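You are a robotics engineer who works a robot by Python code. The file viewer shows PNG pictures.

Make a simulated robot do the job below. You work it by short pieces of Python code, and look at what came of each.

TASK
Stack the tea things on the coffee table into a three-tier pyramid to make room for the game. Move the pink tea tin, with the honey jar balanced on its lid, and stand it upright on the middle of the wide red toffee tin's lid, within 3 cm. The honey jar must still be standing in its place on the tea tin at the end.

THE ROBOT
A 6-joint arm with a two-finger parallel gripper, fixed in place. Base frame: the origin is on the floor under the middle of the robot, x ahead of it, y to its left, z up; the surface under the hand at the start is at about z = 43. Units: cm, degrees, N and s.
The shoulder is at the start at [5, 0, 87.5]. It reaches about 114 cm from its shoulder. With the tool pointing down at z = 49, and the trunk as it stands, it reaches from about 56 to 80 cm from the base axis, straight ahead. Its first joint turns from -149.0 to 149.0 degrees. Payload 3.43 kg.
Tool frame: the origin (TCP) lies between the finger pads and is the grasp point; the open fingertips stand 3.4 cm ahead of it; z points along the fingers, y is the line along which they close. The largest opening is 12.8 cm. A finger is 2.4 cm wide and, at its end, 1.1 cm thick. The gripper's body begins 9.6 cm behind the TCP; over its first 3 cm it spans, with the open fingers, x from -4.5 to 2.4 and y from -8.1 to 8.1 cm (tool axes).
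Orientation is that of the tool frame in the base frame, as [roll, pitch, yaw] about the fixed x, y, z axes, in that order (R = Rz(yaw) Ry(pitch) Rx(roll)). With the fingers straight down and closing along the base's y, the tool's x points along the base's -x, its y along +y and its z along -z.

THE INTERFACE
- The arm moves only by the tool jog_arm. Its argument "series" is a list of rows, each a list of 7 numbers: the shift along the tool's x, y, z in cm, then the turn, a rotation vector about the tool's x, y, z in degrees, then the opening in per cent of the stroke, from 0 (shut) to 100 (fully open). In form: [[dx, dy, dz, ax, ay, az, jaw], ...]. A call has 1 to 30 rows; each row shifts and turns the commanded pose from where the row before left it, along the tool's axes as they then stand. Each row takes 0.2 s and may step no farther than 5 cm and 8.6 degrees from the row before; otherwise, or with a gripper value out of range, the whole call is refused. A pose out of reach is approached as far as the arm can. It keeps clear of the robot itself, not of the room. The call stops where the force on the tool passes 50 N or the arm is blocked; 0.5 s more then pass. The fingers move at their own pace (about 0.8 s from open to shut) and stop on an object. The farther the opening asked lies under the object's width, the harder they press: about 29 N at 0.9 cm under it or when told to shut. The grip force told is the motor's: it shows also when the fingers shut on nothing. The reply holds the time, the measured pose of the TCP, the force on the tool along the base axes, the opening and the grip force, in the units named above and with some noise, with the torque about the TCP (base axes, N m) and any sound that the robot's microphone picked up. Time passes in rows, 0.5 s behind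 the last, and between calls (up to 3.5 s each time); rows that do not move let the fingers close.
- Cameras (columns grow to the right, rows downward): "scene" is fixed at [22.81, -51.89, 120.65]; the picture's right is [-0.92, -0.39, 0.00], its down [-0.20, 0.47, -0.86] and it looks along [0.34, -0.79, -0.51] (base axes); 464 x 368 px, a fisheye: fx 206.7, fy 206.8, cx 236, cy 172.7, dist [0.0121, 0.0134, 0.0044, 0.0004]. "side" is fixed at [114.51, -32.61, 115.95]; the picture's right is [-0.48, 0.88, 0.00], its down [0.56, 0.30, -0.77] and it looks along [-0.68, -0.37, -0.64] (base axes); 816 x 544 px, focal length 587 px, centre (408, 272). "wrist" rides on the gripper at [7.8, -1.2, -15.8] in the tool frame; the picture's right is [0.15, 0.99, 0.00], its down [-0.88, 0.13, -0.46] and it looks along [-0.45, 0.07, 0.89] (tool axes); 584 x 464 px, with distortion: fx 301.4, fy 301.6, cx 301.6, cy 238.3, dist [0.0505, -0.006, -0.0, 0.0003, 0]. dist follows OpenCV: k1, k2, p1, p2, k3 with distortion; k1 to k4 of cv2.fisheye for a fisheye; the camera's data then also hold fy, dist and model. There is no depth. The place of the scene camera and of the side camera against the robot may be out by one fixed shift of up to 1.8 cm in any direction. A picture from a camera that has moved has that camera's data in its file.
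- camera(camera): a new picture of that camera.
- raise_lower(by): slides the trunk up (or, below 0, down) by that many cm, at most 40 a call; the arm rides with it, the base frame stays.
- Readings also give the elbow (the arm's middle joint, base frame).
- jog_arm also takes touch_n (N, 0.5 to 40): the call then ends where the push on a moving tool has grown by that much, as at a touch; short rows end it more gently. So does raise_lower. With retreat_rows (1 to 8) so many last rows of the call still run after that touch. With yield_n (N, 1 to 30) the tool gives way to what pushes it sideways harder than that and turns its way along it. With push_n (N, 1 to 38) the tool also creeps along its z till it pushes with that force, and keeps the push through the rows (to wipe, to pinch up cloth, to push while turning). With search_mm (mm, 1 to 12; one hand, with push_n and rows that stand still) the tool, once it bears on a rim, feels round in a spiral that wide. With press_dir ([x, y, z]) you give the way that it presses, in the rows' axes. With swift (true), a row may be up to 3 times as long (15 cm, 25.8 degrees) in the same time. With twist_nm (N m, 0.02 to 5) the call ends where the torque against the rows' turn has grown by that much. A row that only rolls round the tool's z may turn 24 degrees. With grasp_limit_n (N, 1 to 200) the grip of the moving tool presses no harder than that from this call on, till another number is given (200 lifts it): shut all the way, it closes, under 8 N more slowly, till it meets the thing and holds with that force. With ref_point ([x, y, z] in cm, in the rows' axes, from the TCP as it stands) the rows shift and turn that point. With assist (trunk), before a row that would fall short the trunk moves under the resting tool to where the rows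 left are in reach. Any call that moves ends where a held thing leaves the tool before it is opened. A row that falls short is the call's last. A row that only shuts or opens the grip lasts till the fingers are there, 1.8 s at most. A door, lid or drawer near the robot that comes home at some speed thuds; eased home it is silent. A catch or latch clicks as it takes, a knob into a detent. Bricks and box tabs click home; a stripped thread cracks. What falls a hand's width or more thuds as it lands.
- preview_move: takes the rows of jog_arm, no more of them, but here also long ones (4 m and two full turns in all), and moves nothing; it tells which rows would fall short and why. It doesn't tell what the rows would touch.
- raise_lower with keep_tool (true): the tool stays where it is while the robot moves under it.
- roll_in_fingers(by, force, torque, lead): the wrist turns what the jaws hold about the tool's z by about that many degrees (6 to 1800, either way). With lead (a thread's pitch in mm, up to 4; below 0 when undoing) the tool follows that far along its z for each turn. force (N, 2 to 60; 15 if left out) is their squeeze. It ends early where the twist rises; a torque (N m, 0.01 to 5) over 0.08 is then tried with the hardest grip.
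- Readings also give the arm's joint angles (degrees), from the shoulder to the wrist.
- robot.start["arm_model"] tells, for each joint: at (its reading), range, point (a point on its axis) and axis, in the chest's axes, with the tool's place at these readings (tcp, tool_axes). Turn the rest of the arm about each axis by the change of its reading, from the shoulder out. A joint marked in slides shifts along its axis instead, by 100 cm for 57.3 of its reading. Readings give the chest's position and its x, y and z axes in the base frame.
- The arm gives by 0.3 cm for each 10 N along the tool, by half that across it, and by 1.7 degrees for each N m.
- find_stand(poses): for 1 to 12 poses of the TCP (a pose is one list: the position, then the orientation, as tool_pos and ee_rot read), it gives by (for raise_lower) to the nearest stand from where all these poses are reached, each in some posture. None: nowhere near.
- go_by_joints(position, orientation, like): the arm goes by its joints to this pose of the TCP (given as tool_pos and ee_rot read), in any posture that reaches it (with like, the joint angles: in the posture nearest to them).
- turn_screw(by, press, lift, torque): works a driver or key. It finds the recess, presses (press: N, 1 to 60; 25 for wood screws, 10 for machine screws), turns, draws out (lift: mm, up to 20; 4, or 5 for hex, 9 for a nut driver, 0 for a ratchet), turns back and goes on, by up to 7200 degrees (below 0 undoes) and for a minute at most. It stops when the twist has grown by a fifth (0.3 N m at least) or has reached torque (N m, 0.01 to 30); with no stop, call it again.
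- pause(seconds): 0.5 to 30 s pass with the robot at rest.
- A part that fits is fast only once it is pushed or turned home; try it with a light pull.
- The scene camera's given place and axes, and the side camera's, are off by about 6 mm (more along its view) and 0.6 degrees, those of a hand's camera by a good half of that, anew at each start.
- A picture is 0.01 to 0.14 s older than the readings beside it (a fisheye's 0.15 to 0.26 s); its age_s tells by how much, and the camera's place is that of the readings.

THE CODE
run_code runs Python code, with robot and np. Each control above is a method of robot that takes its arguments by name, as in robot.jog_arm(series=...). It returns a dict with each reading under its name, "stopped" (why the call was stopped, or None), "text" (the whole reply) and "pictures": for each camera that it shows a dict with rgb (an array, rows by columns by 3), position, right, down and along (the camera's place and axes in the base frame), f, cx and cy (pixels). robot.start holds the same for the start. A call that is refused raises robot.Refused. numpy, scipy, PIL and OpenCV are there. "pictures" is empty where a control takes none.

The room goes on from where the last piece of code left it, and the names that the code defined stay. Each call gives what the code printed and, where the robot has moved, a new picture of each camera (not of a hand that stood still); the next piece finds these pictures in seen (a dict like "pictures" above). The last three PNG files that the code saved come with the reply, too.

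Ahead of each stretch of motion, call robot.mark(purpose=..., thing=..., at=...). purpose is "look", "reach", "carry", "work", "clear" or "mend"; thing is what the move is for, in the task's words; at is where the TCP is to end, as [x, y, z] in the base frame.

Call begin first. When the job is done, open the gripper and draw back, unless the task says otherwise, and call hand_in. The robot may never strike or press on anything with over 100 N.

Request:
begin()

```text
The code runs in /workdir/runs/start0.
time_s: 0.0
tool_pos: [17.07, -56.88, 79.87]
ee_rot: [180.0, 0.0, -179.9]
wrist_force: [0.3, 0.8, -0.1]
torque: [0.0, 0.0, -0.04]
opening: 12.81
grasp_force: 0.0
joint angles: [78.1, 106.3, 0.0, 4.9, 0.0, -106.3, -78.1]
elbow: [14.91, -47.39, 101.58]
trunk travel left (down, up): [-35.0, 36.0]
chest position: [-0.06, 0.09, 87.42]
chest axes: [[1.0, 0.0002, 0.0002], [-0.0002, 1.0, 0.0], [-0.0002, 0.0, 1.0]]
at 0 s; pictures: scene, wrist, side
```

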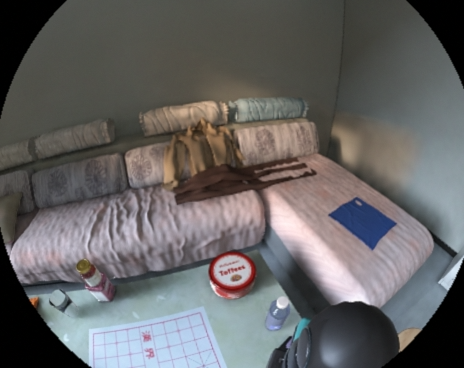

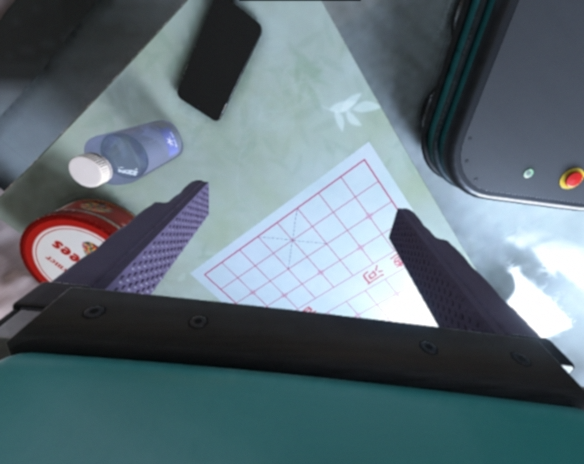

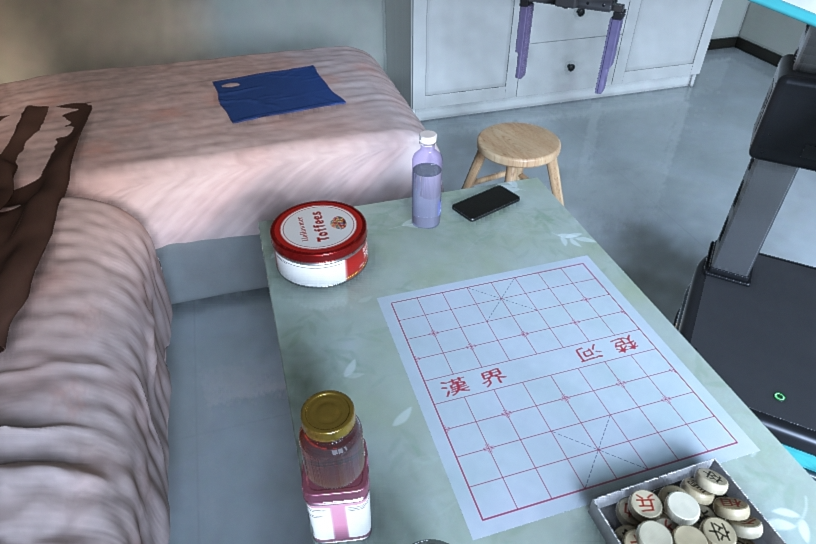

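```python
import numpy as np, cv2
from PIL import Image
s=robot.start
print({k:v for k,v in s.items() if k not in('pictures',)})
for k,p in s['pictures'].items():
    print(k,{a:b for a,b in p.items() if a!='rgb'})
P0=s['pictures']
def crop(p,box,sc,name):
    im=Image.fromarray(p['rgb']).crop(box); im=im.resize((im.width*sc,im.height*sc),Image.BICUBIC); im.save(name)
crop(P0['side'],(260,370,460,544),5,'a.png')
crop(P0['side'],(250,110,470,300),5,'b.png')
crop(P0['scene'],(0,220,320,368),4,'c.png')
```

```text
{'stopped': None, 'text': 'time_s: 0.0\ntool_pos: [17.07, -56.88, 79.87]\nee_rot: [180.0, 0.0, -179.9]\nwrist_force: [0.3, 0.8, -0.1]\ntorque: [0.0, 0.0, -0.04]\nopening: 12.81\ngrasp_force: 0.0\njoint angles: [78.1, 106.3, 0.0, 4.9, 0.0, -106.3, -78.1]\nelbow: [14.91, -47.39, 101.58]\ntrunk travel left (down, up): [-35.0, 36.0]\nchest position: [-0.06, 0.09, 87.42]\nchest axes: [[1.0, 0.0002, 0.0002], [-0.0002, 1.0, 0.0], [-0.0002, 0.0, 1.0]]', 'time_s': 0.0, 'tool_pos': [17.07, -56.88, 79.87], 'ee_rot': [180.0, 0.0, -179.9], 'wrist_force': [0.3, 0.8, -0.1], 'torque': [0.0, 0.0, -0.04], 'opening': 12.81, 'grasp_force': 0.0, 'joint angles': [78.1, 106.3, 0.0, 4.9, 0.0, -106.3, -78.1], 'elbow': [14.91, -47.39, 101.58], 'trunk travel left (down, up)': [-35.0, 36.0], 'chest position': [-0.06, 0.09, 87.42], 'chest axes': [[1.0, 0.0002, 0.0002], [-0.0002, 1.0, 0.0], [-0.0002, 0.0, 1.0]], 'arm_model': {'at': [78.11, 106.34, 0.0, 4.92, 0.0, -106.34, -78.13], 'range': [[-147.0, 147.0], [38.0, 138.0], [0.0, 0.0], [0.0, 22.0], [-164.0, 164.0], [-115.0, 115.0], [-172.0, 172.0]], 'point': [[5.01, 0.0, -12.99], [5.02, 0.0, 0.01], [12.93, -37.56, 11.27], [15.02, -47.49, 14.24], [15.02, -47.49, 14.24], [17.0, -56.88, 17.06], [16.99, -56.88, 10.56]], 'axis': [[-0.0002, 0.0, -1.0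], [-0.9786, -0.206, 0.0002], [0.0, 0.0, 0.0], [0.1977, -0.939, 0.2813], [0.1977, -0.939, 0.2813], [-0.9786, -0.206, 0.0003], [-0.0003, 0.0, -1.0]], 'slides': [False, False, False, True, False, False, False], 'tcp': [16.99, -56.88, -7.54], 'tool_axes': [[-1.0, -0.0002, 0.0003], [-0.0002, 1.0, 0.0], [-0.0003, 0.0, -1.0]]}}
scene {'position': array([ 22.81, -51.89, 120.65]), 'right': array([-0.9197, -0.3927,  0.    ]), 'down': array([-0.1988,  0.4657, -0.8623]), 'along': array([ 0.3386, -0.7931, -0.5064]), 'f': 206.7, 'cx': 236.0, 'cy': 172.7, 'fy': 206.8, 'dist': array([0.0121, 0.0134, 0.0044, 0.0004]), 'model': 'fisheye', 'age_s': 0.212}
wrist {'position': array([  9.23, -58.01,  95.8 ]), 'right': array([-1.473e-01,  9.891e-01, -8.000e-04]), 'down': array([0.8799, 0.1315, 0.4565]), 'along': array([ 0.4517,  0.0665, -0.8897]), 'f': 301.4, 'cx': 301.6, 'cy': 238.3, 'fy': 301.6, 'dist': array([ 0.0505, -0.006 , -0.    ,  0.0003,  0.    ]), 'model': 'radial', 'age_s': 0.047}
side {'position': array([114.51, -32.61, 115.95]), 'right': array([-0.4768,  0.879 ,  0.    ]), 'down': array([ 0.5604,  0.304 , -0.7705]), 'along': array([-0.6772, -0.3674, -0.6375]), 'f': 587.0, 'cx': 408.0, 'cy': 272.0, 'age_s': 0.029}
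at 0 s; pictures: a.png, b.png, c.png
```

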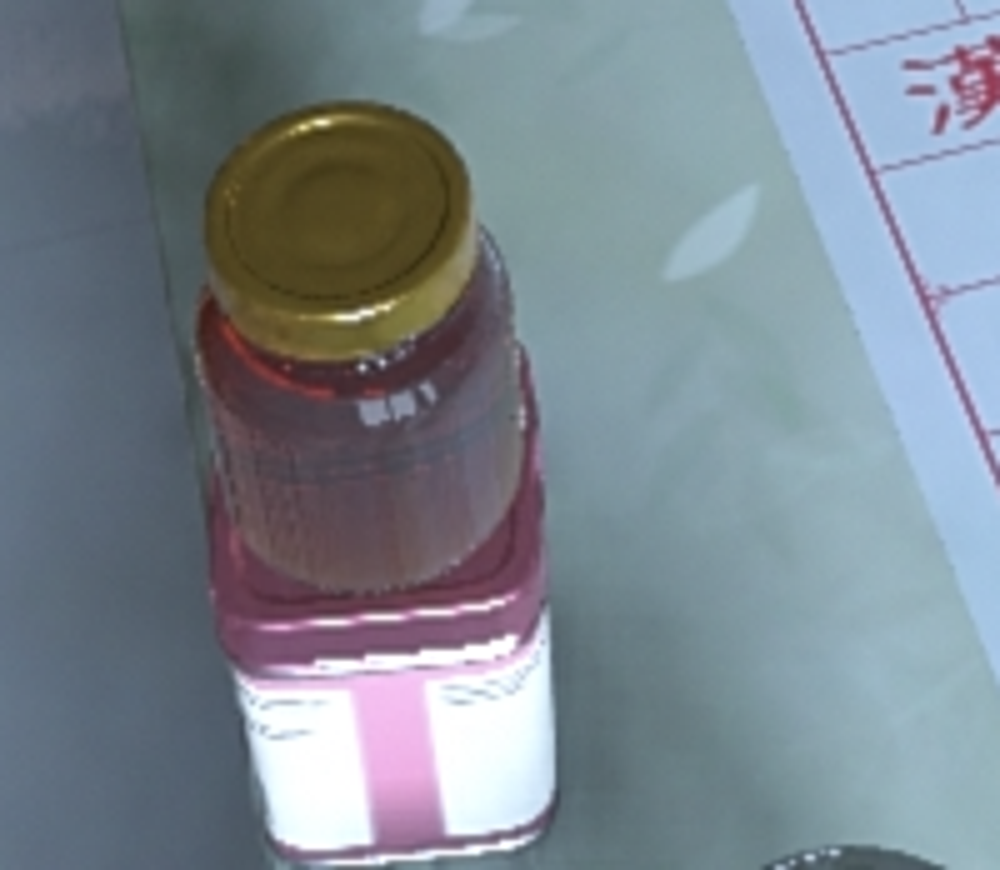

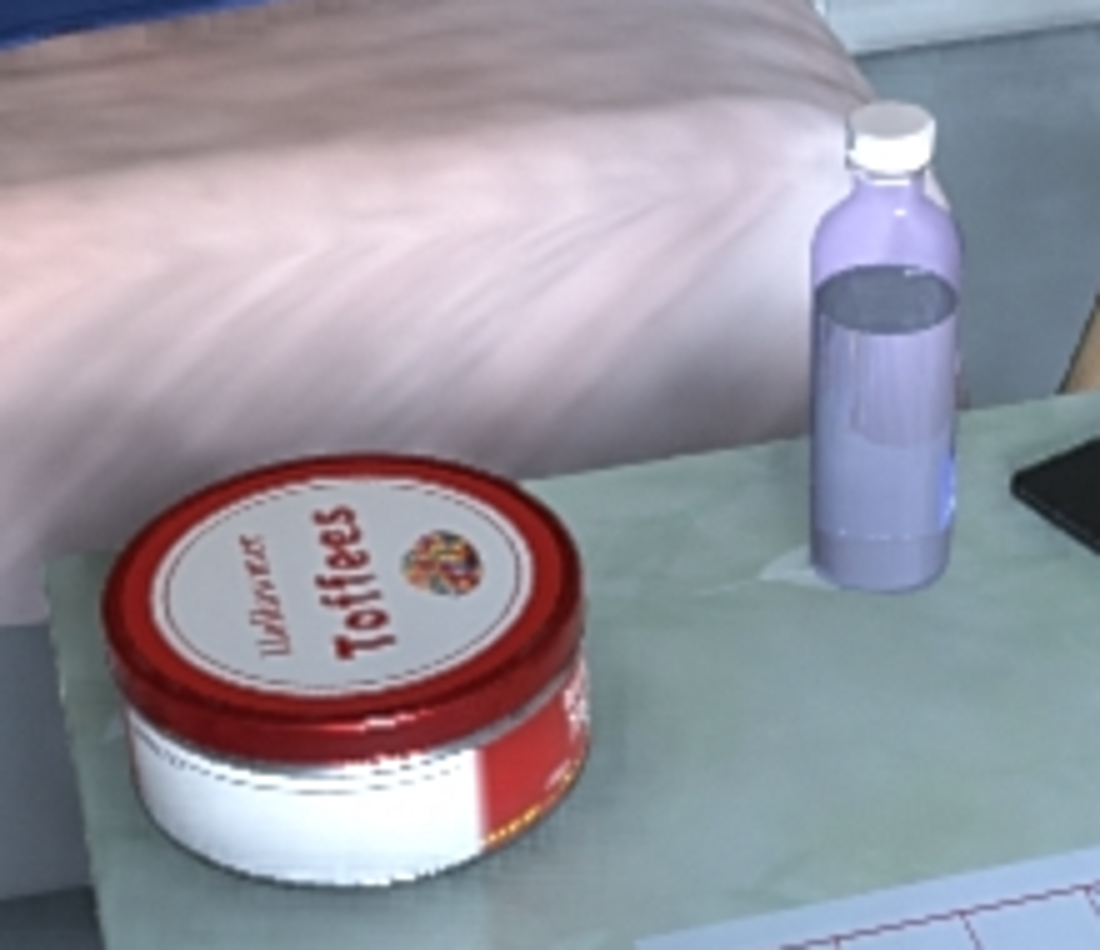

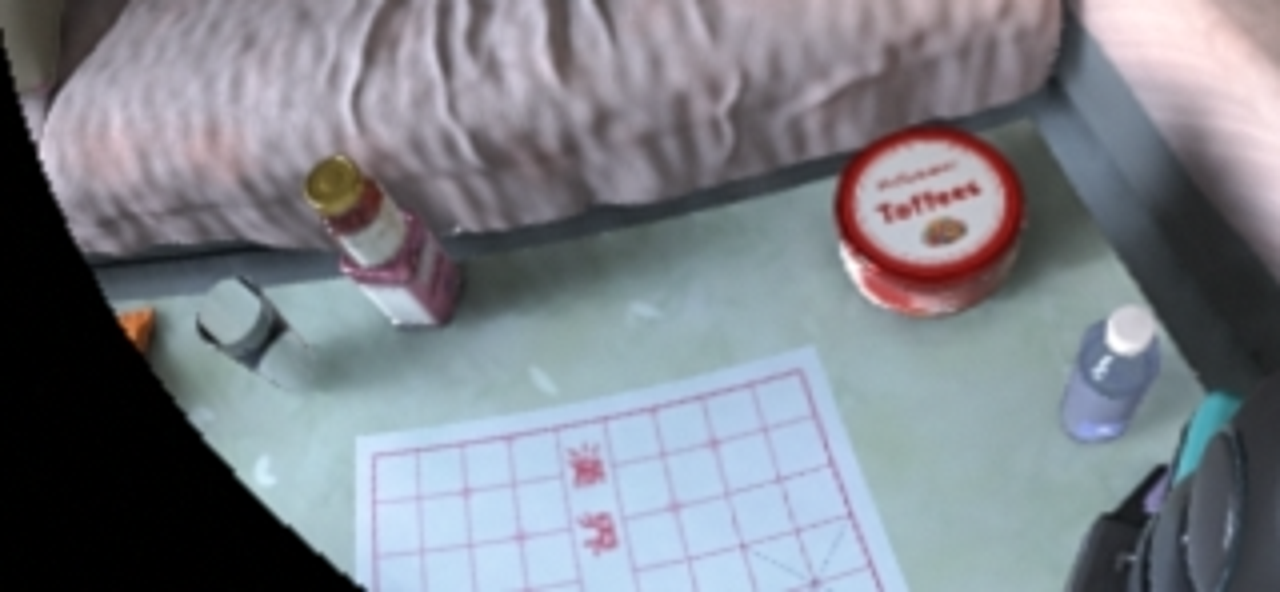

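```python
from scipy.spatial.transform import Rotation as Rot
from scipy.optimize import least_squares
def K(p): return np.array([[p['f'],0,p['cx']],[0,p.get('fy',p['f']),p['cy']],[0,0,1.]])
def Rm(p): return np.array([p['right'],p['down'],p['along']])
def ray(p,uv):
    uv=np.array(uv,float).reshape(1,1,2)
    if p.get('model')=='fisheye': n=cv2.fisheye.undistortPoints(uv,K(p),np.array(p['dist'],float))[0,0]
    elif 'dist' in p: n=cv2.undistortPoints(uv,K(p),np.array(p['dist'],float))[0,0]
    else: n=np.array([(uv[0,0,0]-p['cx'])/p['f'],(uv[0,0,1]-p['cy'])/p['f']])
    d=Rm(p).T@np.array([n[0],n[1],1]); return d/np.linalg.norm(d)
def proj(p,X):
    X=np.array(X,float).reshape(-1,3); c=(X-p['position'])@Rm(p).T
    if p.get('model')=='fisheye': return cv2.fisheye.projectPoints(c.reshape(-1,1,3),np.zeros(3),np.zeros(3),K(p),np.array(p['dist'],float))[0].reshape(-1,2)
    return cv2.projectPoints(c,np.zeros(3),np.zeros(3),K(p),np.array(p.get('dist',np.zeros(5)),float))[0].reshape(-1,2)
def onz(p,uv,z):
    d=ray(p,uv); o=np.array(p['position']); return o+d*(z-o[2])/d[2]
def tri(*obs):
    A=np.zeros((3,3));b=np.zeros(3);L=[]
    for p,uv in obs:
        d=ray(p,uv);M=np.eye(3)-np.outer(d,d);A+=M;b+=M@p['position'];L.append((M,p['position']))
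    X=np.linalg.solve(A,b); return X.round(2),[round(float(np.linalg.norm(M@(X-o))),2) for M,o in L]
sc,sd,wr=P0['scene'],P0['side'],P0['wrist']
def A(x,y): return (260+x/5-.5+0.0,370+y/5-.5)
def B(x,y): return (250+x/5-.5,110+y/5-.5)
def C(x,y): return (x/4-.5,220+y/4-.5)
print('jar top',tri((sd,A(338,207)),(sc,C(331,183))))
print('toffee top',tri((sd,B(342,588)),(sc,C(930,202))))
print('toffee logo',tri((sd,B(444,563)),(sc,C(944,232))))
print('toffee logo3',tri((sd,B(444,563)),(sc,C(944,232)),(wr,(89,249))))
print('bottle top',tri((sd,B(891,122)),(sc,C(1131,325))), tri((sd,B(891,122)),(sc,C(1131,325)),(wr,(85,170))))
print('board corner',tri((sd,(377,298)),(sc,C(814,347))),tri((sd,(377,298)),(sc,C(814,347)),(wr,(190,275))))
print('board corner2',tri((sd,(474,540)),(sc,C(357,437))))
print('board corner3',tri((sd,(587,255)),(wr,(370,142))))
for nm,uv in dict(t1=(259,222),t2=(537,178),t3=(816,487),t4=(310,544),tb1=A(275,855),tb2=A(555,825)).items(): print(nm,onz(sd,uv,43).round(1))
print('glass',onz(sc,C(285,365),43), onz(sd,(430,545),52), tri((sd,(430,556)),(sc,C(232,313))))
crop(P0['wrist'],(0,0,584,464),2,'a.png')
crop(P0['side'],(0,0,816,544),2,'b.png')
crop(P0['scene'],(20,245,140,335),9,'c.png')
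```

```text
jar top (array([ 84.57, -58.95,  64.69]), [0.27, 0.27])
toffee top (array([ 41.69, -92.09,  50.94]), [0.32, 0.32])
toffee logo (array([ 38.99, -89.18,  51.42]), [0.34, 0.34])
toffee logo3 (array([ 38.97, -89.18,  51.38]), [0.31, 0.37, 0.06])
bottle top (array([ 20.55, -79.59,  64.11]), [0.36, 0.36]) (array([ 20.7 , -79.37,  64.14]), [0.22, 0.54, 0.34])
board corner (array([ 46.76, -76.21,  43.45]), [0.34, 0.34]) (array([ 47.02, -75.85,  43.87]), [0.24, 0.63, 0.45])
board corner2 (array([ 79.81, -42.68,  43.45]), [0.57, 0.57])
board corner3 (array([ 16.22, -45.43,  43.81]), [0.14, 0.14])
t1 [  37.5 -111.2   43. ]
t2 [ -9.2 -64.2  43. ]
t3 [50.8 -4.5 43. ]
t4 [ 89.7 -60.   43. ]
tb1 [ 89.1 -59.8  43. ]
tb2 [ 85.1 -54.   43. ]
glass [ 93.36510366 -42.82788606  43.        ] [ 86.61149128 -45.00857142  52.        ] (array([ 89.78, -43.66,  56.96]), [0.11, 0.11])
at 0 s; pictures: a.png, b.png, c.png
```

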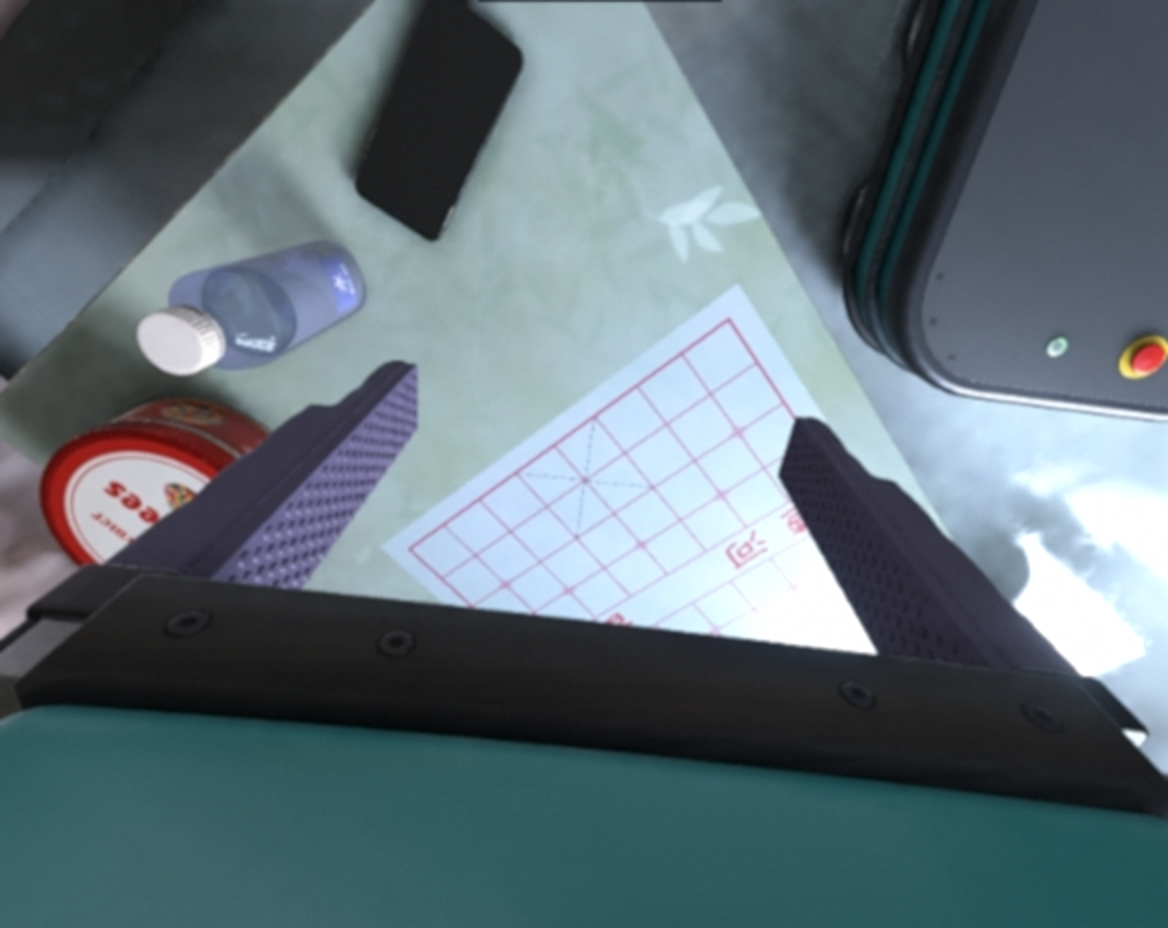

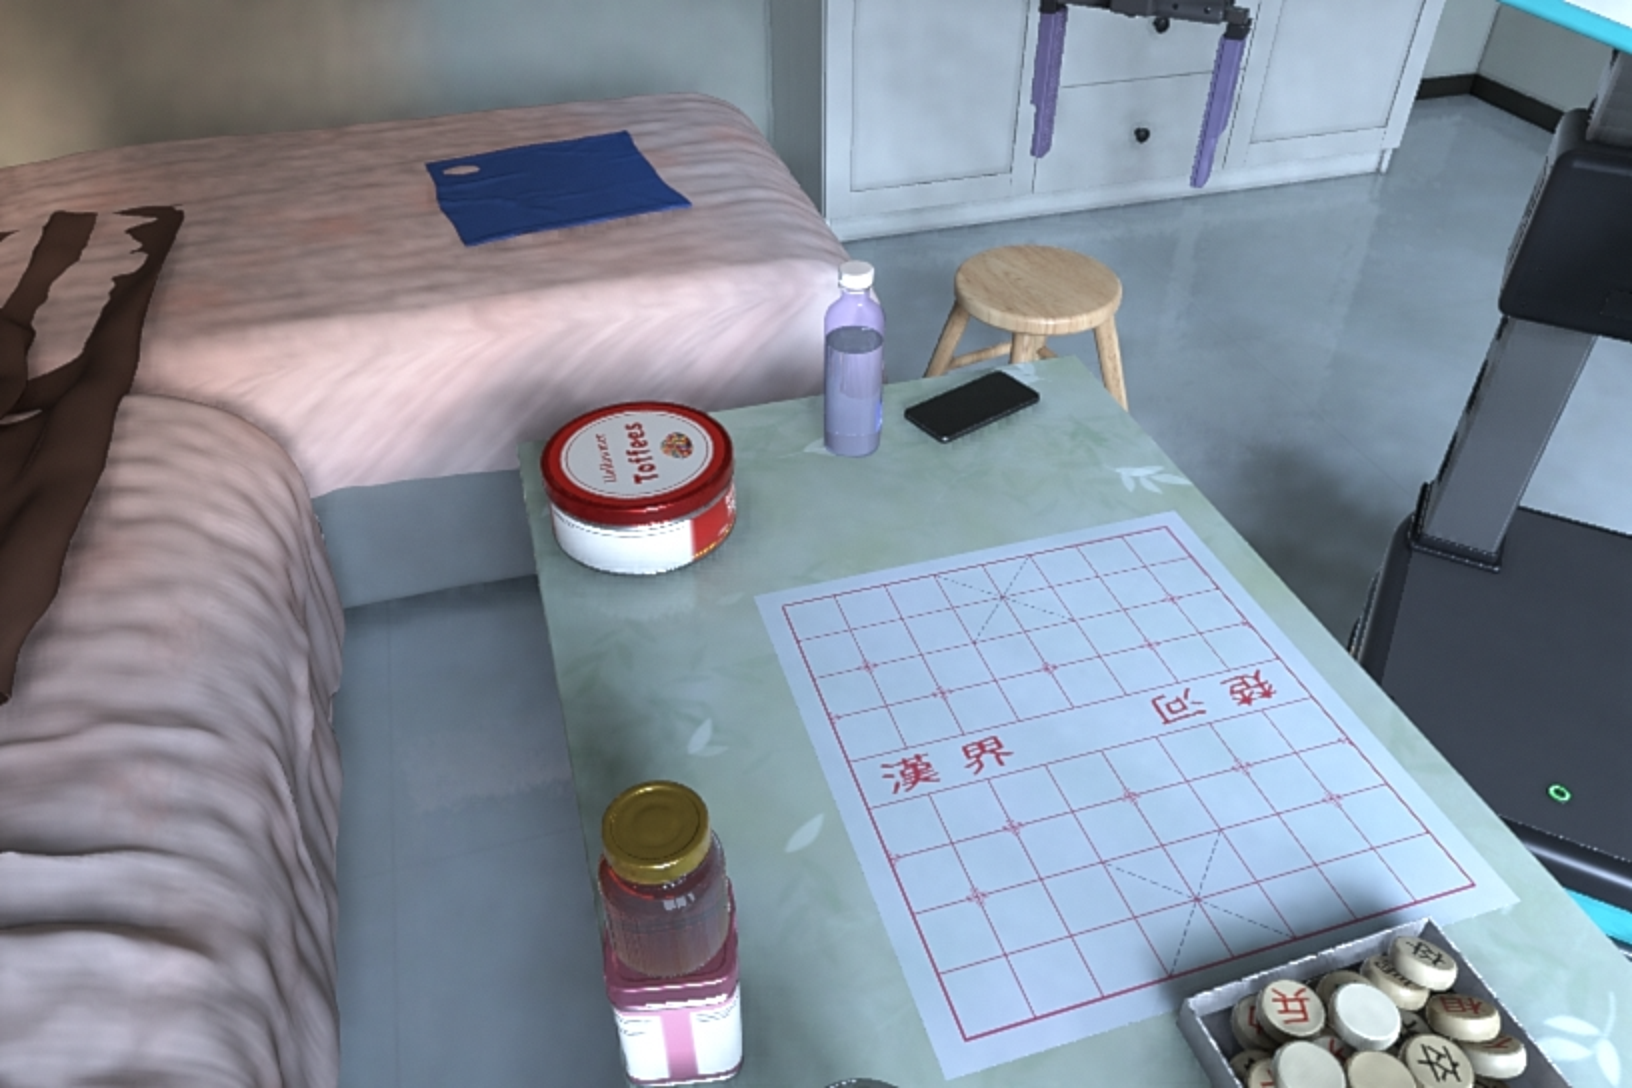

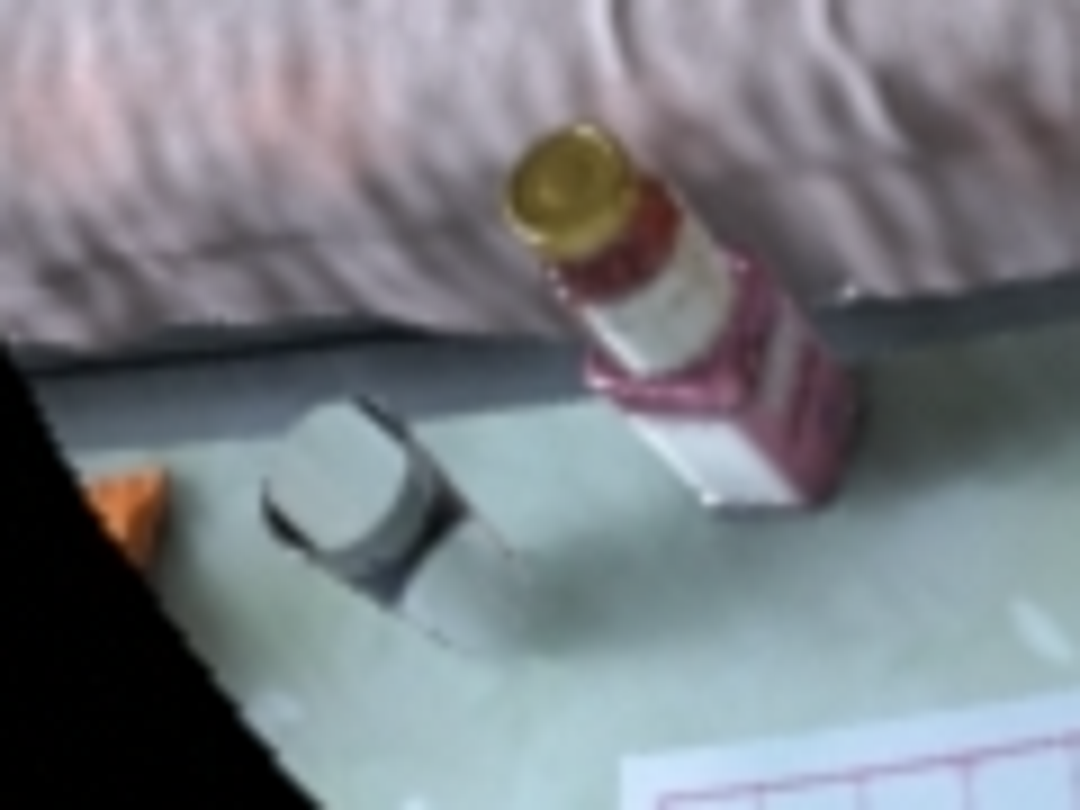

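```python
from scipy.ndimage import map_coordinates, gaussian_filter
# inner grid corners in the side picture
g=[onz(sd,(u/2-.25,v/2-.25),43.5) for u,v in [(783,606),(1166,526),(1474,885),(966,1040)]]
print(np.round(g,2)); print([np.linalg.norm(g[i]-g[(i+1)%4]).round(2) for i in range(4)])
def gridlines(q):
    x0,y0,z0,th,a,b=q
    e1=np.array([np.cos(th),np.sin(th),0]);e2=np.array([-np.sin(th),np.cos(th),0]);o=np.array([x0,y0,z0])
    return o,e1*a,e2*b
d=g[3]-g[0]
q0=np.array([g[0][0],g[0][1],43.5,np.arctan2(d[1],d[0]),np.linalg.norm(d)/9,np.linalg.norm(g[1]-g[0])/8])
S=[]
for i in range(10):
    for j in range(8): 
        for t in (.35,.65): S.append((i,j+t,0,1))
for j in range(9):
    for i in range(9):
        if i==4 and 0<j<8: continue
        for t in (.35,.65): S.append((i+t,j,1,0))
S=np.array(S)
def gp(q,S,eps=0):
    o,a,b=gridlines(q); return o+np.outer(S[:,0]+eps*S[:,2],a)+np.outer(S[:,1]+eps*S[:,3],b)
def adj(p,v):
    r=dict(p); R=Rot.from_rotvec(np.radians(v[3:6])).as_matrix()
    r['position']=np.array(p['position'])+v[:3]
    for k in('right','down','along'): r[k]=R@np.array(p[k])
    return r
def red(p):
    f=p['rgb'].astype(float); return gaussian_filter((f[...,0]-f[...,1])/(f.sum(2)/3+20)-0.5*np.log(f[...,1]+10),0.7)
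def meas(p,q,w,mask=None):
    u=proj(p,gp(q,S)); t=proj(p,gp(q,S,.05))-u; t/=np.linalg.norm(t,axis=1)[:,None]; n=np.c_[-t[:,1],t[:,0]]
    im=red(p); ss=np.arange(-w,w+.01,.1); out=[]
    for k in range(len(S)):
        if not(w+2<u[k,0]<im.shape[1]-w-2 and w+2<u[k,1]<im.shape[0]-w-2): continue
        if mask and not mask(u[k]): continue
        pr=np.mean([map_coordinates(im,(u[k]+a*t[k]+ss[:,None]*n[k])[:,::-1].T,order=3,prefilter=False) for a in(-1,0,1)],0)
        m=pr.argmax()
        if 3<m<len(ss)-4 and pr[m]-max(pr[0],pr[-1])>0.02: out.append((k,*(u[k]+ss[m]*n[k]),*n[k]))
    return np.array(out)
def draw(p,pts,box,scl,name,cols=None):
    im=cv2.resize(p['rgb'][box[1]:box[3],box[0]:box[2]],None,fx=scl,fy=scl,interpolation=cv2.INTER_CUBIC).copy()
    for j,P in enumerate(pts):
        for u in proj(p,P):
            cv2.circle(im,(int((u[0]-box[0]+.5)*scl),int((u[1]-box[1]+.5)*scl)),1,[(0,255,0),(255,255,0),(0,255,255),(255,0,255),(255,128,0)][j%5],-1)
    Image.fromarray(im).save(name)
tips=[np.array([[17.07+a,-56.88+s*b,76.47+c] for a in(-1.2,1.2) for b in (6.4,7.5) for c in (0,)]) for s in(-1,1)]
draw(sd,[gp(q0,S)]+tips,(360,0,816,544),2,'a.png')
draw(sc,[gp(q0,S)],(70,290,250,368),6,'b.png')
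draw(wr,[gp(q0,S)]+tips,(160,130,460,340),4,'c.png')
```

```text
[[ 46.72 -72.86  43.5 ]
 [ 18.59 -45.41  43.5 ]
 [ 48.73 -14.68  43.5 ]
 [ 76.78 -42.18  43.5 ]]
[np.float64(39.3), np.float64(43.05), np.float64(39.28), np.float64(42.95)]
at 0 s; pictures: a.png, b.png, c.png
```

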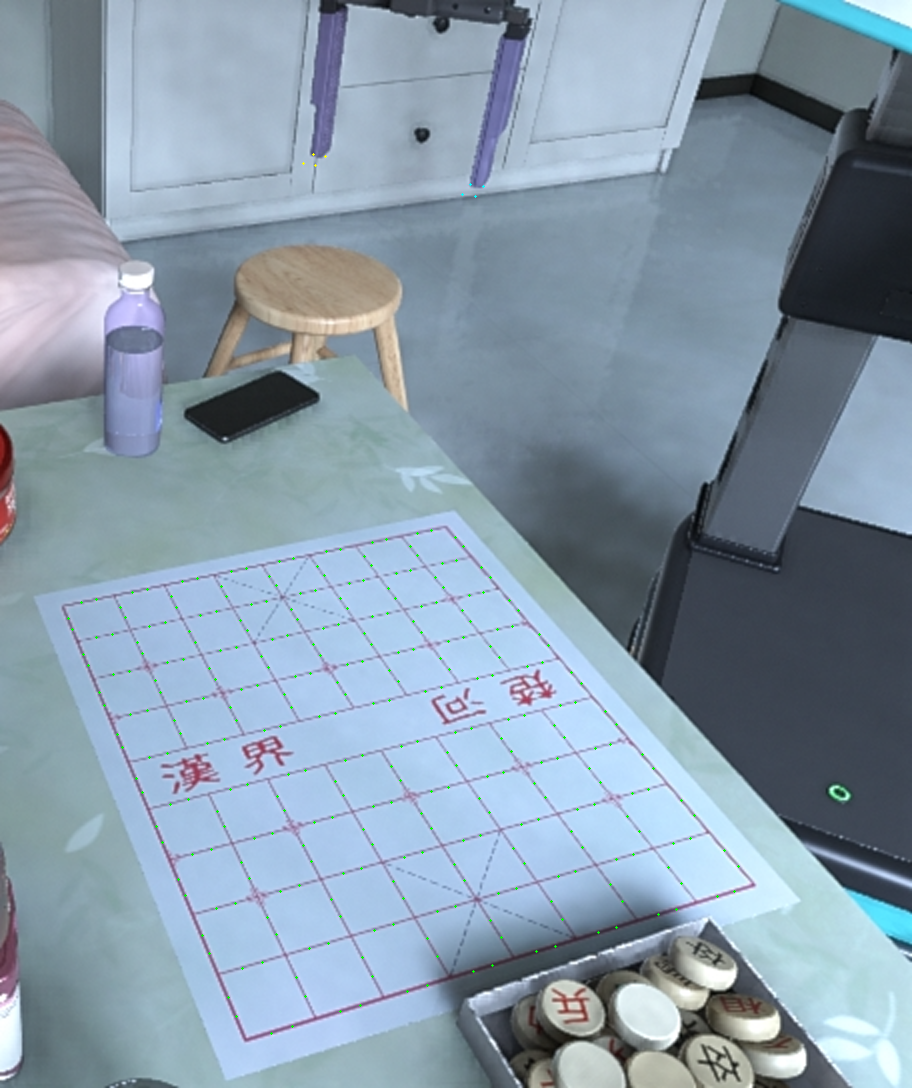

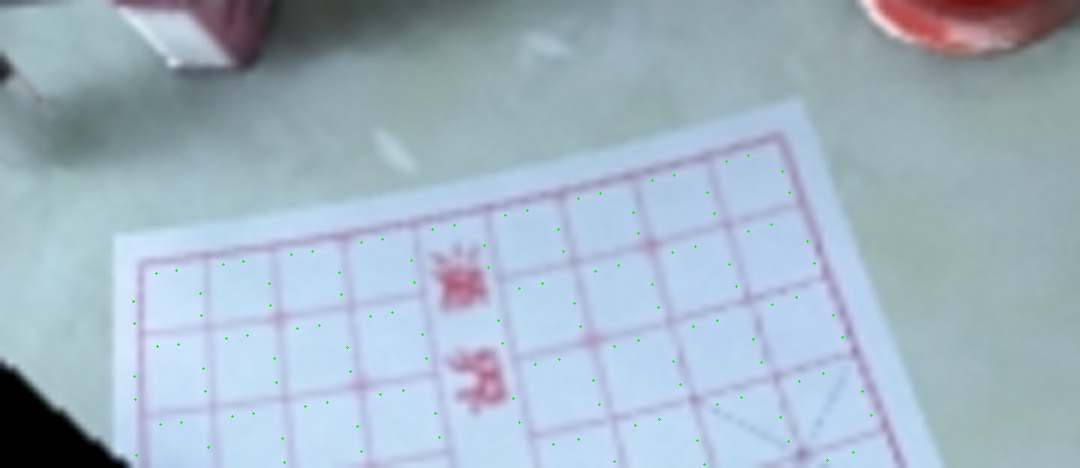

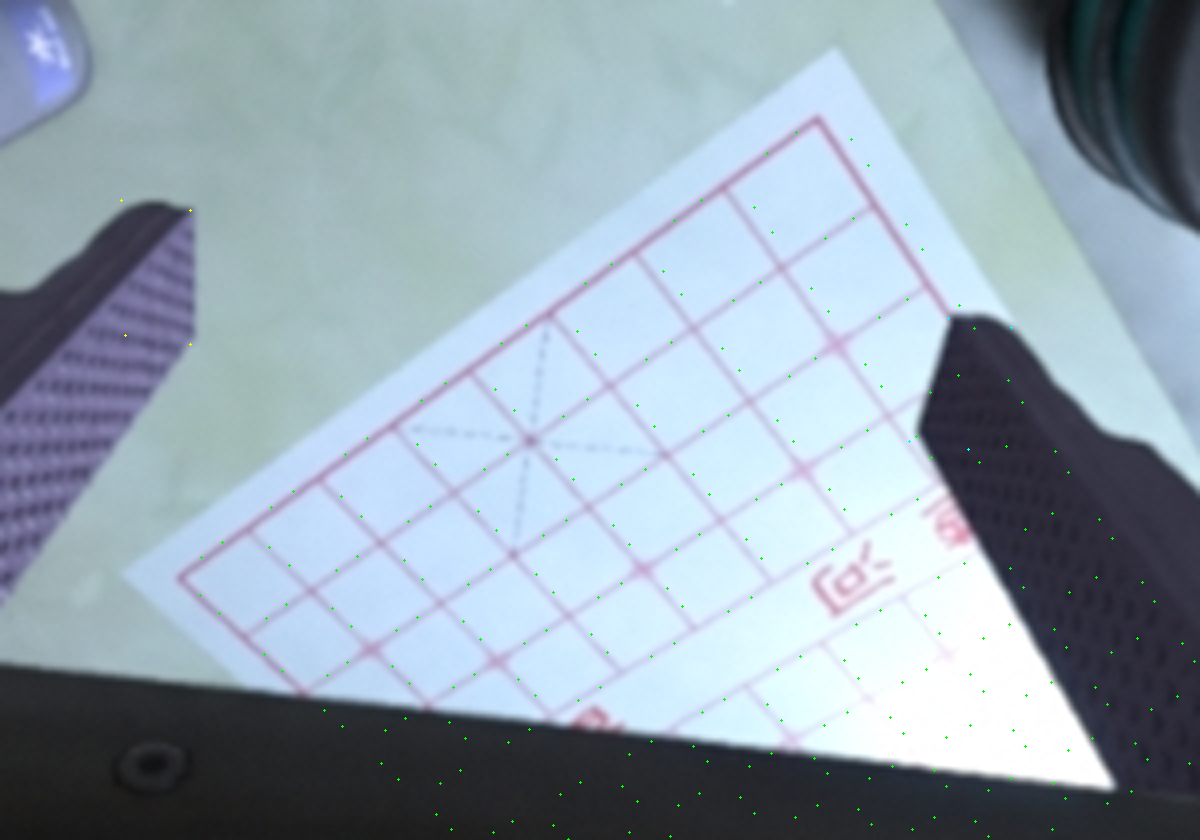

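```python
def W4(x,y): return (160+x/4-.5,130+y/4-.5)
def S6(x,y): return (70+x/6-.5,290+y/6-.5)
def D2(x,y): return (360+x/2-.5,y/2-.5)
man=[('wr',(0,0),W4(180,578)),('wr',(0,8),W4(819,119)),('wr',(1,4),W4(531,440)),('wr',(2,7),W4(836,345)),('wr',(3,4),W4(645,570)),('wr',(2,1),W4(371,651)),
('sc',(0,0),S6(780,135)),('sc',(9,0),S6(140,261)),('sc',(1,4),S6(802,455)),('sc',(2,1),S6(651,245)),('sc',(7,1),S6(279,322)),('sc',(6,2),S6(362,385)),
('sd',(0,0),D2(63,606)),('sd',(0,8),D2(446,526)),('sd',(9,8),D2(754,885)),('sd',(9,0),D2(246,1040))]
tp=np.array(s['tool_pos'])
fing=[('wr',tp+[-1.2,-6.4,-3.4],W4(193,210),1.0),('wr',tp+[1.2,-6.4,-3.4],W4(195,337),1.5),('wr',tp+[-1.2,6.4,-3.4],W4(952,316),1.0),('wr',tp+[1.2,6.4,-3.4],W4(919,430),1.5),
('sd',tp+[0,-6.9,-3.4],D2(321,153),1.0),('sd',tp+[0,6.9,-3.4],D2(479,183),1.0)]
free=[[('sd',B(342,588)),('sc',C(930,202))],[('sd',B(891,122)),('sc',C(1131,325)),('wr',(171/2-.5,343/2-.5))],[('sd',A(338,207)),('sc',(20+563/9-.5,245+183/9-.5))]]
def cams(x): return dict(sd=adj(sd,np.r_[x[6:9]+x[24:27],x[9:12]]),sc=adj(sc,np.r_[x[12:15]+x[24:27],x[15:18]]),wr=adj(wr,x[18:24]))
def res(x,L=None):
    c=cams(x);q=x[:6];r=[]
    for n,ij,uv in man: r+=list((proj(c[n],gp(q,np.array([[*ij,0,0]])))[0]-uv)/.7)
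    for n,X,uv,sg in fing: r+=list((proj(c[n],X)[0]-uv)/sg)
    for k,o in enumerate(free):
        for n,uv in o: r+=list((proj(c[n],x[27+3*k:30+3*k])[0]-uv)/.7)
    if L:
        for n,m in L.items():
            u=proj(c[n],gp(q,S[m[:,0].astype(int)])); r+=list(((u-m[:,1:3])*m[:,3:5]).sum(1)/.5)
    r+=list(x[6:9]/.5)+list(x[9:12]/.4)+list(x[12:15]/.5)+list(x[15:18]/.4)+list(x[18:21]/.25)+list(x[21:24]/.25)+list(x[24:27]/.9)+[(x[2]-43)/.5]
    return np.array(r)
x=np.r_[q0,np.zeros(21),41.7,-92,51,20.6,-79.5,64,84.5,-59,64.7]
x=least_squares(res,x).x
c=cams(x)
L=dict(sd=meas(c['sd'],x[:6],2.5),sc=meas(c['sc'],x[:6],2.5),wr=meas(c['wr'],x[:6],2.5,lambda u:u[1]<292+(u[0]-160)*.1 and u[0]<385))
o=least_squares(res,x,args=(L,),loss='soft_l1');x=o.x;c=cams(x)
np.set_printoptions(precision=2,suppress=True,linewidth=150)
print({k:len(v) for k,v in L.items()},np.std(o.fun)); print(x[:6]);print(x[6:24].reshape(3,6));print(x[24:].reshape(-1,3)); print(o.fun[:58])
print(np.sqrt(np.diag(np.linalg.inv(o.jac.T@o.jac))))
XC=x.copy(); SD,SC,WR=c['sd'],c['sc'],c['wr']; ZT=x[2]
```

```text
{'sd': 308, 'sc': 113, 'wr': 134} 0.22192521775316823
[ 47.32 -73.07  43.21   0.8    4.75   4.88]
[[-0.04 -0.1  -0.18 -0.14  0.13  0.15]
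 [ 0.14  0.13 -0.01  0.16 -0.05  0.26]
 [ 0.02 -0.03  0.04 -0.03 -0.09 -0.17]]
[[  0.33   0.1   -0.74]
 [ 42.42 -91.74  50.58]
 [ 21.13 -79.51  63.55]
 [ 85.09 -58.6   64.39]]
[-0.57  0.21 -0.4  -0.21 -0.36  0.29  0.17 -0.15 -0.67 -0.11  0.04 -0.56  0.01  0.09  0.22  0.7   0.28 -0.01  0.    0.25  0.06 -0.62 -0.36  0.06
 -0.25  0.17 -0.09  0.67  0.33 -0.02 -0.24  0.11  0.57 -0.49  0.02  0.86 -0.06 -0.49 -1.02  1.26 -0.06 -0.3   0.02 -0.32  0.11  0.07  0.04 -0.27
 -0.36 -0.12  0.8   0.02  0.2   0.13  0.05  0.02  0.09 -0.18]
[0.22 0.15 0.22 0.   0.02 0.03 0.44 0.41 0.38 0.09 0.05 0.2  0.43 0.42 0.38 0.26 0.26 0.21 0.07 0.07 0.11 0.12 0.15 0.2  0.48 0.43 0.43 0.31 0.3
 0.31 0.13 0.16 0.19 0.41 0.28 0.26]
at 0 s; pictures: none, as the robot has not moved
```

```python
def rsq(cx,cy,z,w,r,psi,n=25,w2=None):
    w2=w2 or w
    P=[]
    for k,(a,b) in enumerate([(1,1),(-1,1),(-1,-1),(1,-1)]):
        for t in np.linspace(0,np.pi/2,8): P.append((a*(w-r)+r*np.cos(t+k*np.pi/2),b*(w2-r)+r*np.sin(t+k*np.pi/2)))
    P=np.array(P+[P[0]]); Q=[]
    for i in range(len(P)-1):
        m=n if i%8==7 else 1
        for t in np.arange(m)/m: Q.append(P[i]*(1-t)+P[i+1]*t)
    Q=np.array(Q); c_,s_=np.cos(np.radians(psi)),np.sin(np.radians(psi))
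    return np.c_[cx+Q[:,0]*c_-Q[:,1]*s_,cy+Q[:,0]*s_+Q[:,1]*c_,np.full(len(Q),z)]
def circ(cx,cy,z,r,n=90):
    t=np.linspace(0,2*np.pi,n,endpoint=False); return np.c_[cx+r*np.cos(t),cy+r*np.sin(t),np.full(n,z)]
def S9(x,y): return (20+x/9-.5,245+y/9-.5)
def dcurve(p,P,uv):
    U=proj(p,P);V=np.roll(U,-1,0);d=V-U;t=np.clip(((uv-U)*d).sum(1)/((d*d).sum(1)+1e-9),0,1)
    e=uv-(U+t[:,None]*d);k=np.argmin((e*e).sum(1));return (e[k,0]*d[k,1]-e[k,1]*d[k,0])/(np.linalg.norm(d[k])+1e-9)
bot=[(SD,A(*u)) for u in[(272,845),(310,866),(400,863),(500,853),(545,832),(556,800)]]+[(SC,S9(*u)) for u in[(705,506),(760,507),(810,507),(840,475),(858,420)]]
top=[(SD,A(*u)) for u in[(211,570),(220,612),(260,631),(400,617),(490,605),(530,590),(544,545),(535,420),(524,345)]]+[(SC,S9(*u)) for u in[(590,375),(650,388),(720,392),(742,370),(760,300),(752,258)]]
def rr(v): return [dcurve(p,rsq(v[0],v[1],ZT,v[2],v[3],v[4]),np.array(u)) for p,u in bot]+[dcurve(p,rsq(v[0],v[1],v[5],v[2]+.08,v[3]+.08,v[4]),np.array(u)) for p,u in top]
o=least_squares(rr,[85,-58.6,3.6,1,35,54.5]);T=o.x;print(T,o.fun)
gl=[(SC,S9(*u)) for u in[(262,490),(300,425),(352,397),(400,440),(395,505),(335,550),(285,535)]]+[(SD,A(*u)) for u in [(765,868),(800,852),(850,846),(900,851),(945,868)]]
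o=least_squares(lambda v:[dcurve(p,circ(*v),np.array(u)) for p,u in gl],[90.5,-43.5,56,3.5]);G=o.x;print(G,o.fun)
tf=[(SD,B(*u)) for u in[(103,610),(150,520),(250,467),(360,452),(480,472),(560,530),(580,580),(520,672),(340,725),(180,700)]]+[(SC,C(*u)) for u in[(836,205),(865,148),(930,124),(995,146),(1026,205)]]
o=least_squares(lambda v:[dcurve(p,circ(*v),np.array(u)) for p,u in tf],[42.4,-91.7,50.6,9]);F=o.x;print(F,o.fun)
M=[rsq(T[0],T[1],ZT,*T[2:5]),rsq(T[0],T[1],T[5],T[2]+.08,T[3]+.08,T[4]),np.r_[circ(85.09,-58.6,64.39,2.7),circ(85.09,-58.6,T[5],3.3)],np.r_[circ(*G),circ(G[0],G[1],ZT,G[3]*.8)],np.r_[circ(*F),circ(F[0],F[1],ZT,F[3]-.2)]]
draw(SD,M,(260,370,460,544),5,'a.png');draw(SC,M,(20,245,140,335),9,'b.png');draw(SD,M,(250,180,400,300),6,'c.png')
```

```text
[ 85.06 -58.61   3.65   1.2   34.61  54.44] [ 0.29  0.56 -0.59 -0.66  0.07  0.55 -0.56  0.76  0.96  0.78 -0.07 -0.12 -0.09 -0.15  0.1   0.7  -0.43 -0.41 -0.04 -0.2   0.25  0.62 -0.13 -0.7
 -0.74  0.53]
[ 91.4  -42.86  55.76   3.66] [-0.36  0.05 -0.31  0.49 -0.56 -0.17  0.67  0.03 -0.14  0.26  0.04 -0.2 ]
[ 42.37 -91.78  50.86   9.03] [ 0.48 -0.02 -0.61 -0.25  0.32  0.97 -0.25 -0.84  0.12  0.34 -0.07 -0.17 -0.72 -0.18 -0.19]
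at 0 s; pictures: a.png, b.png, c.png
```

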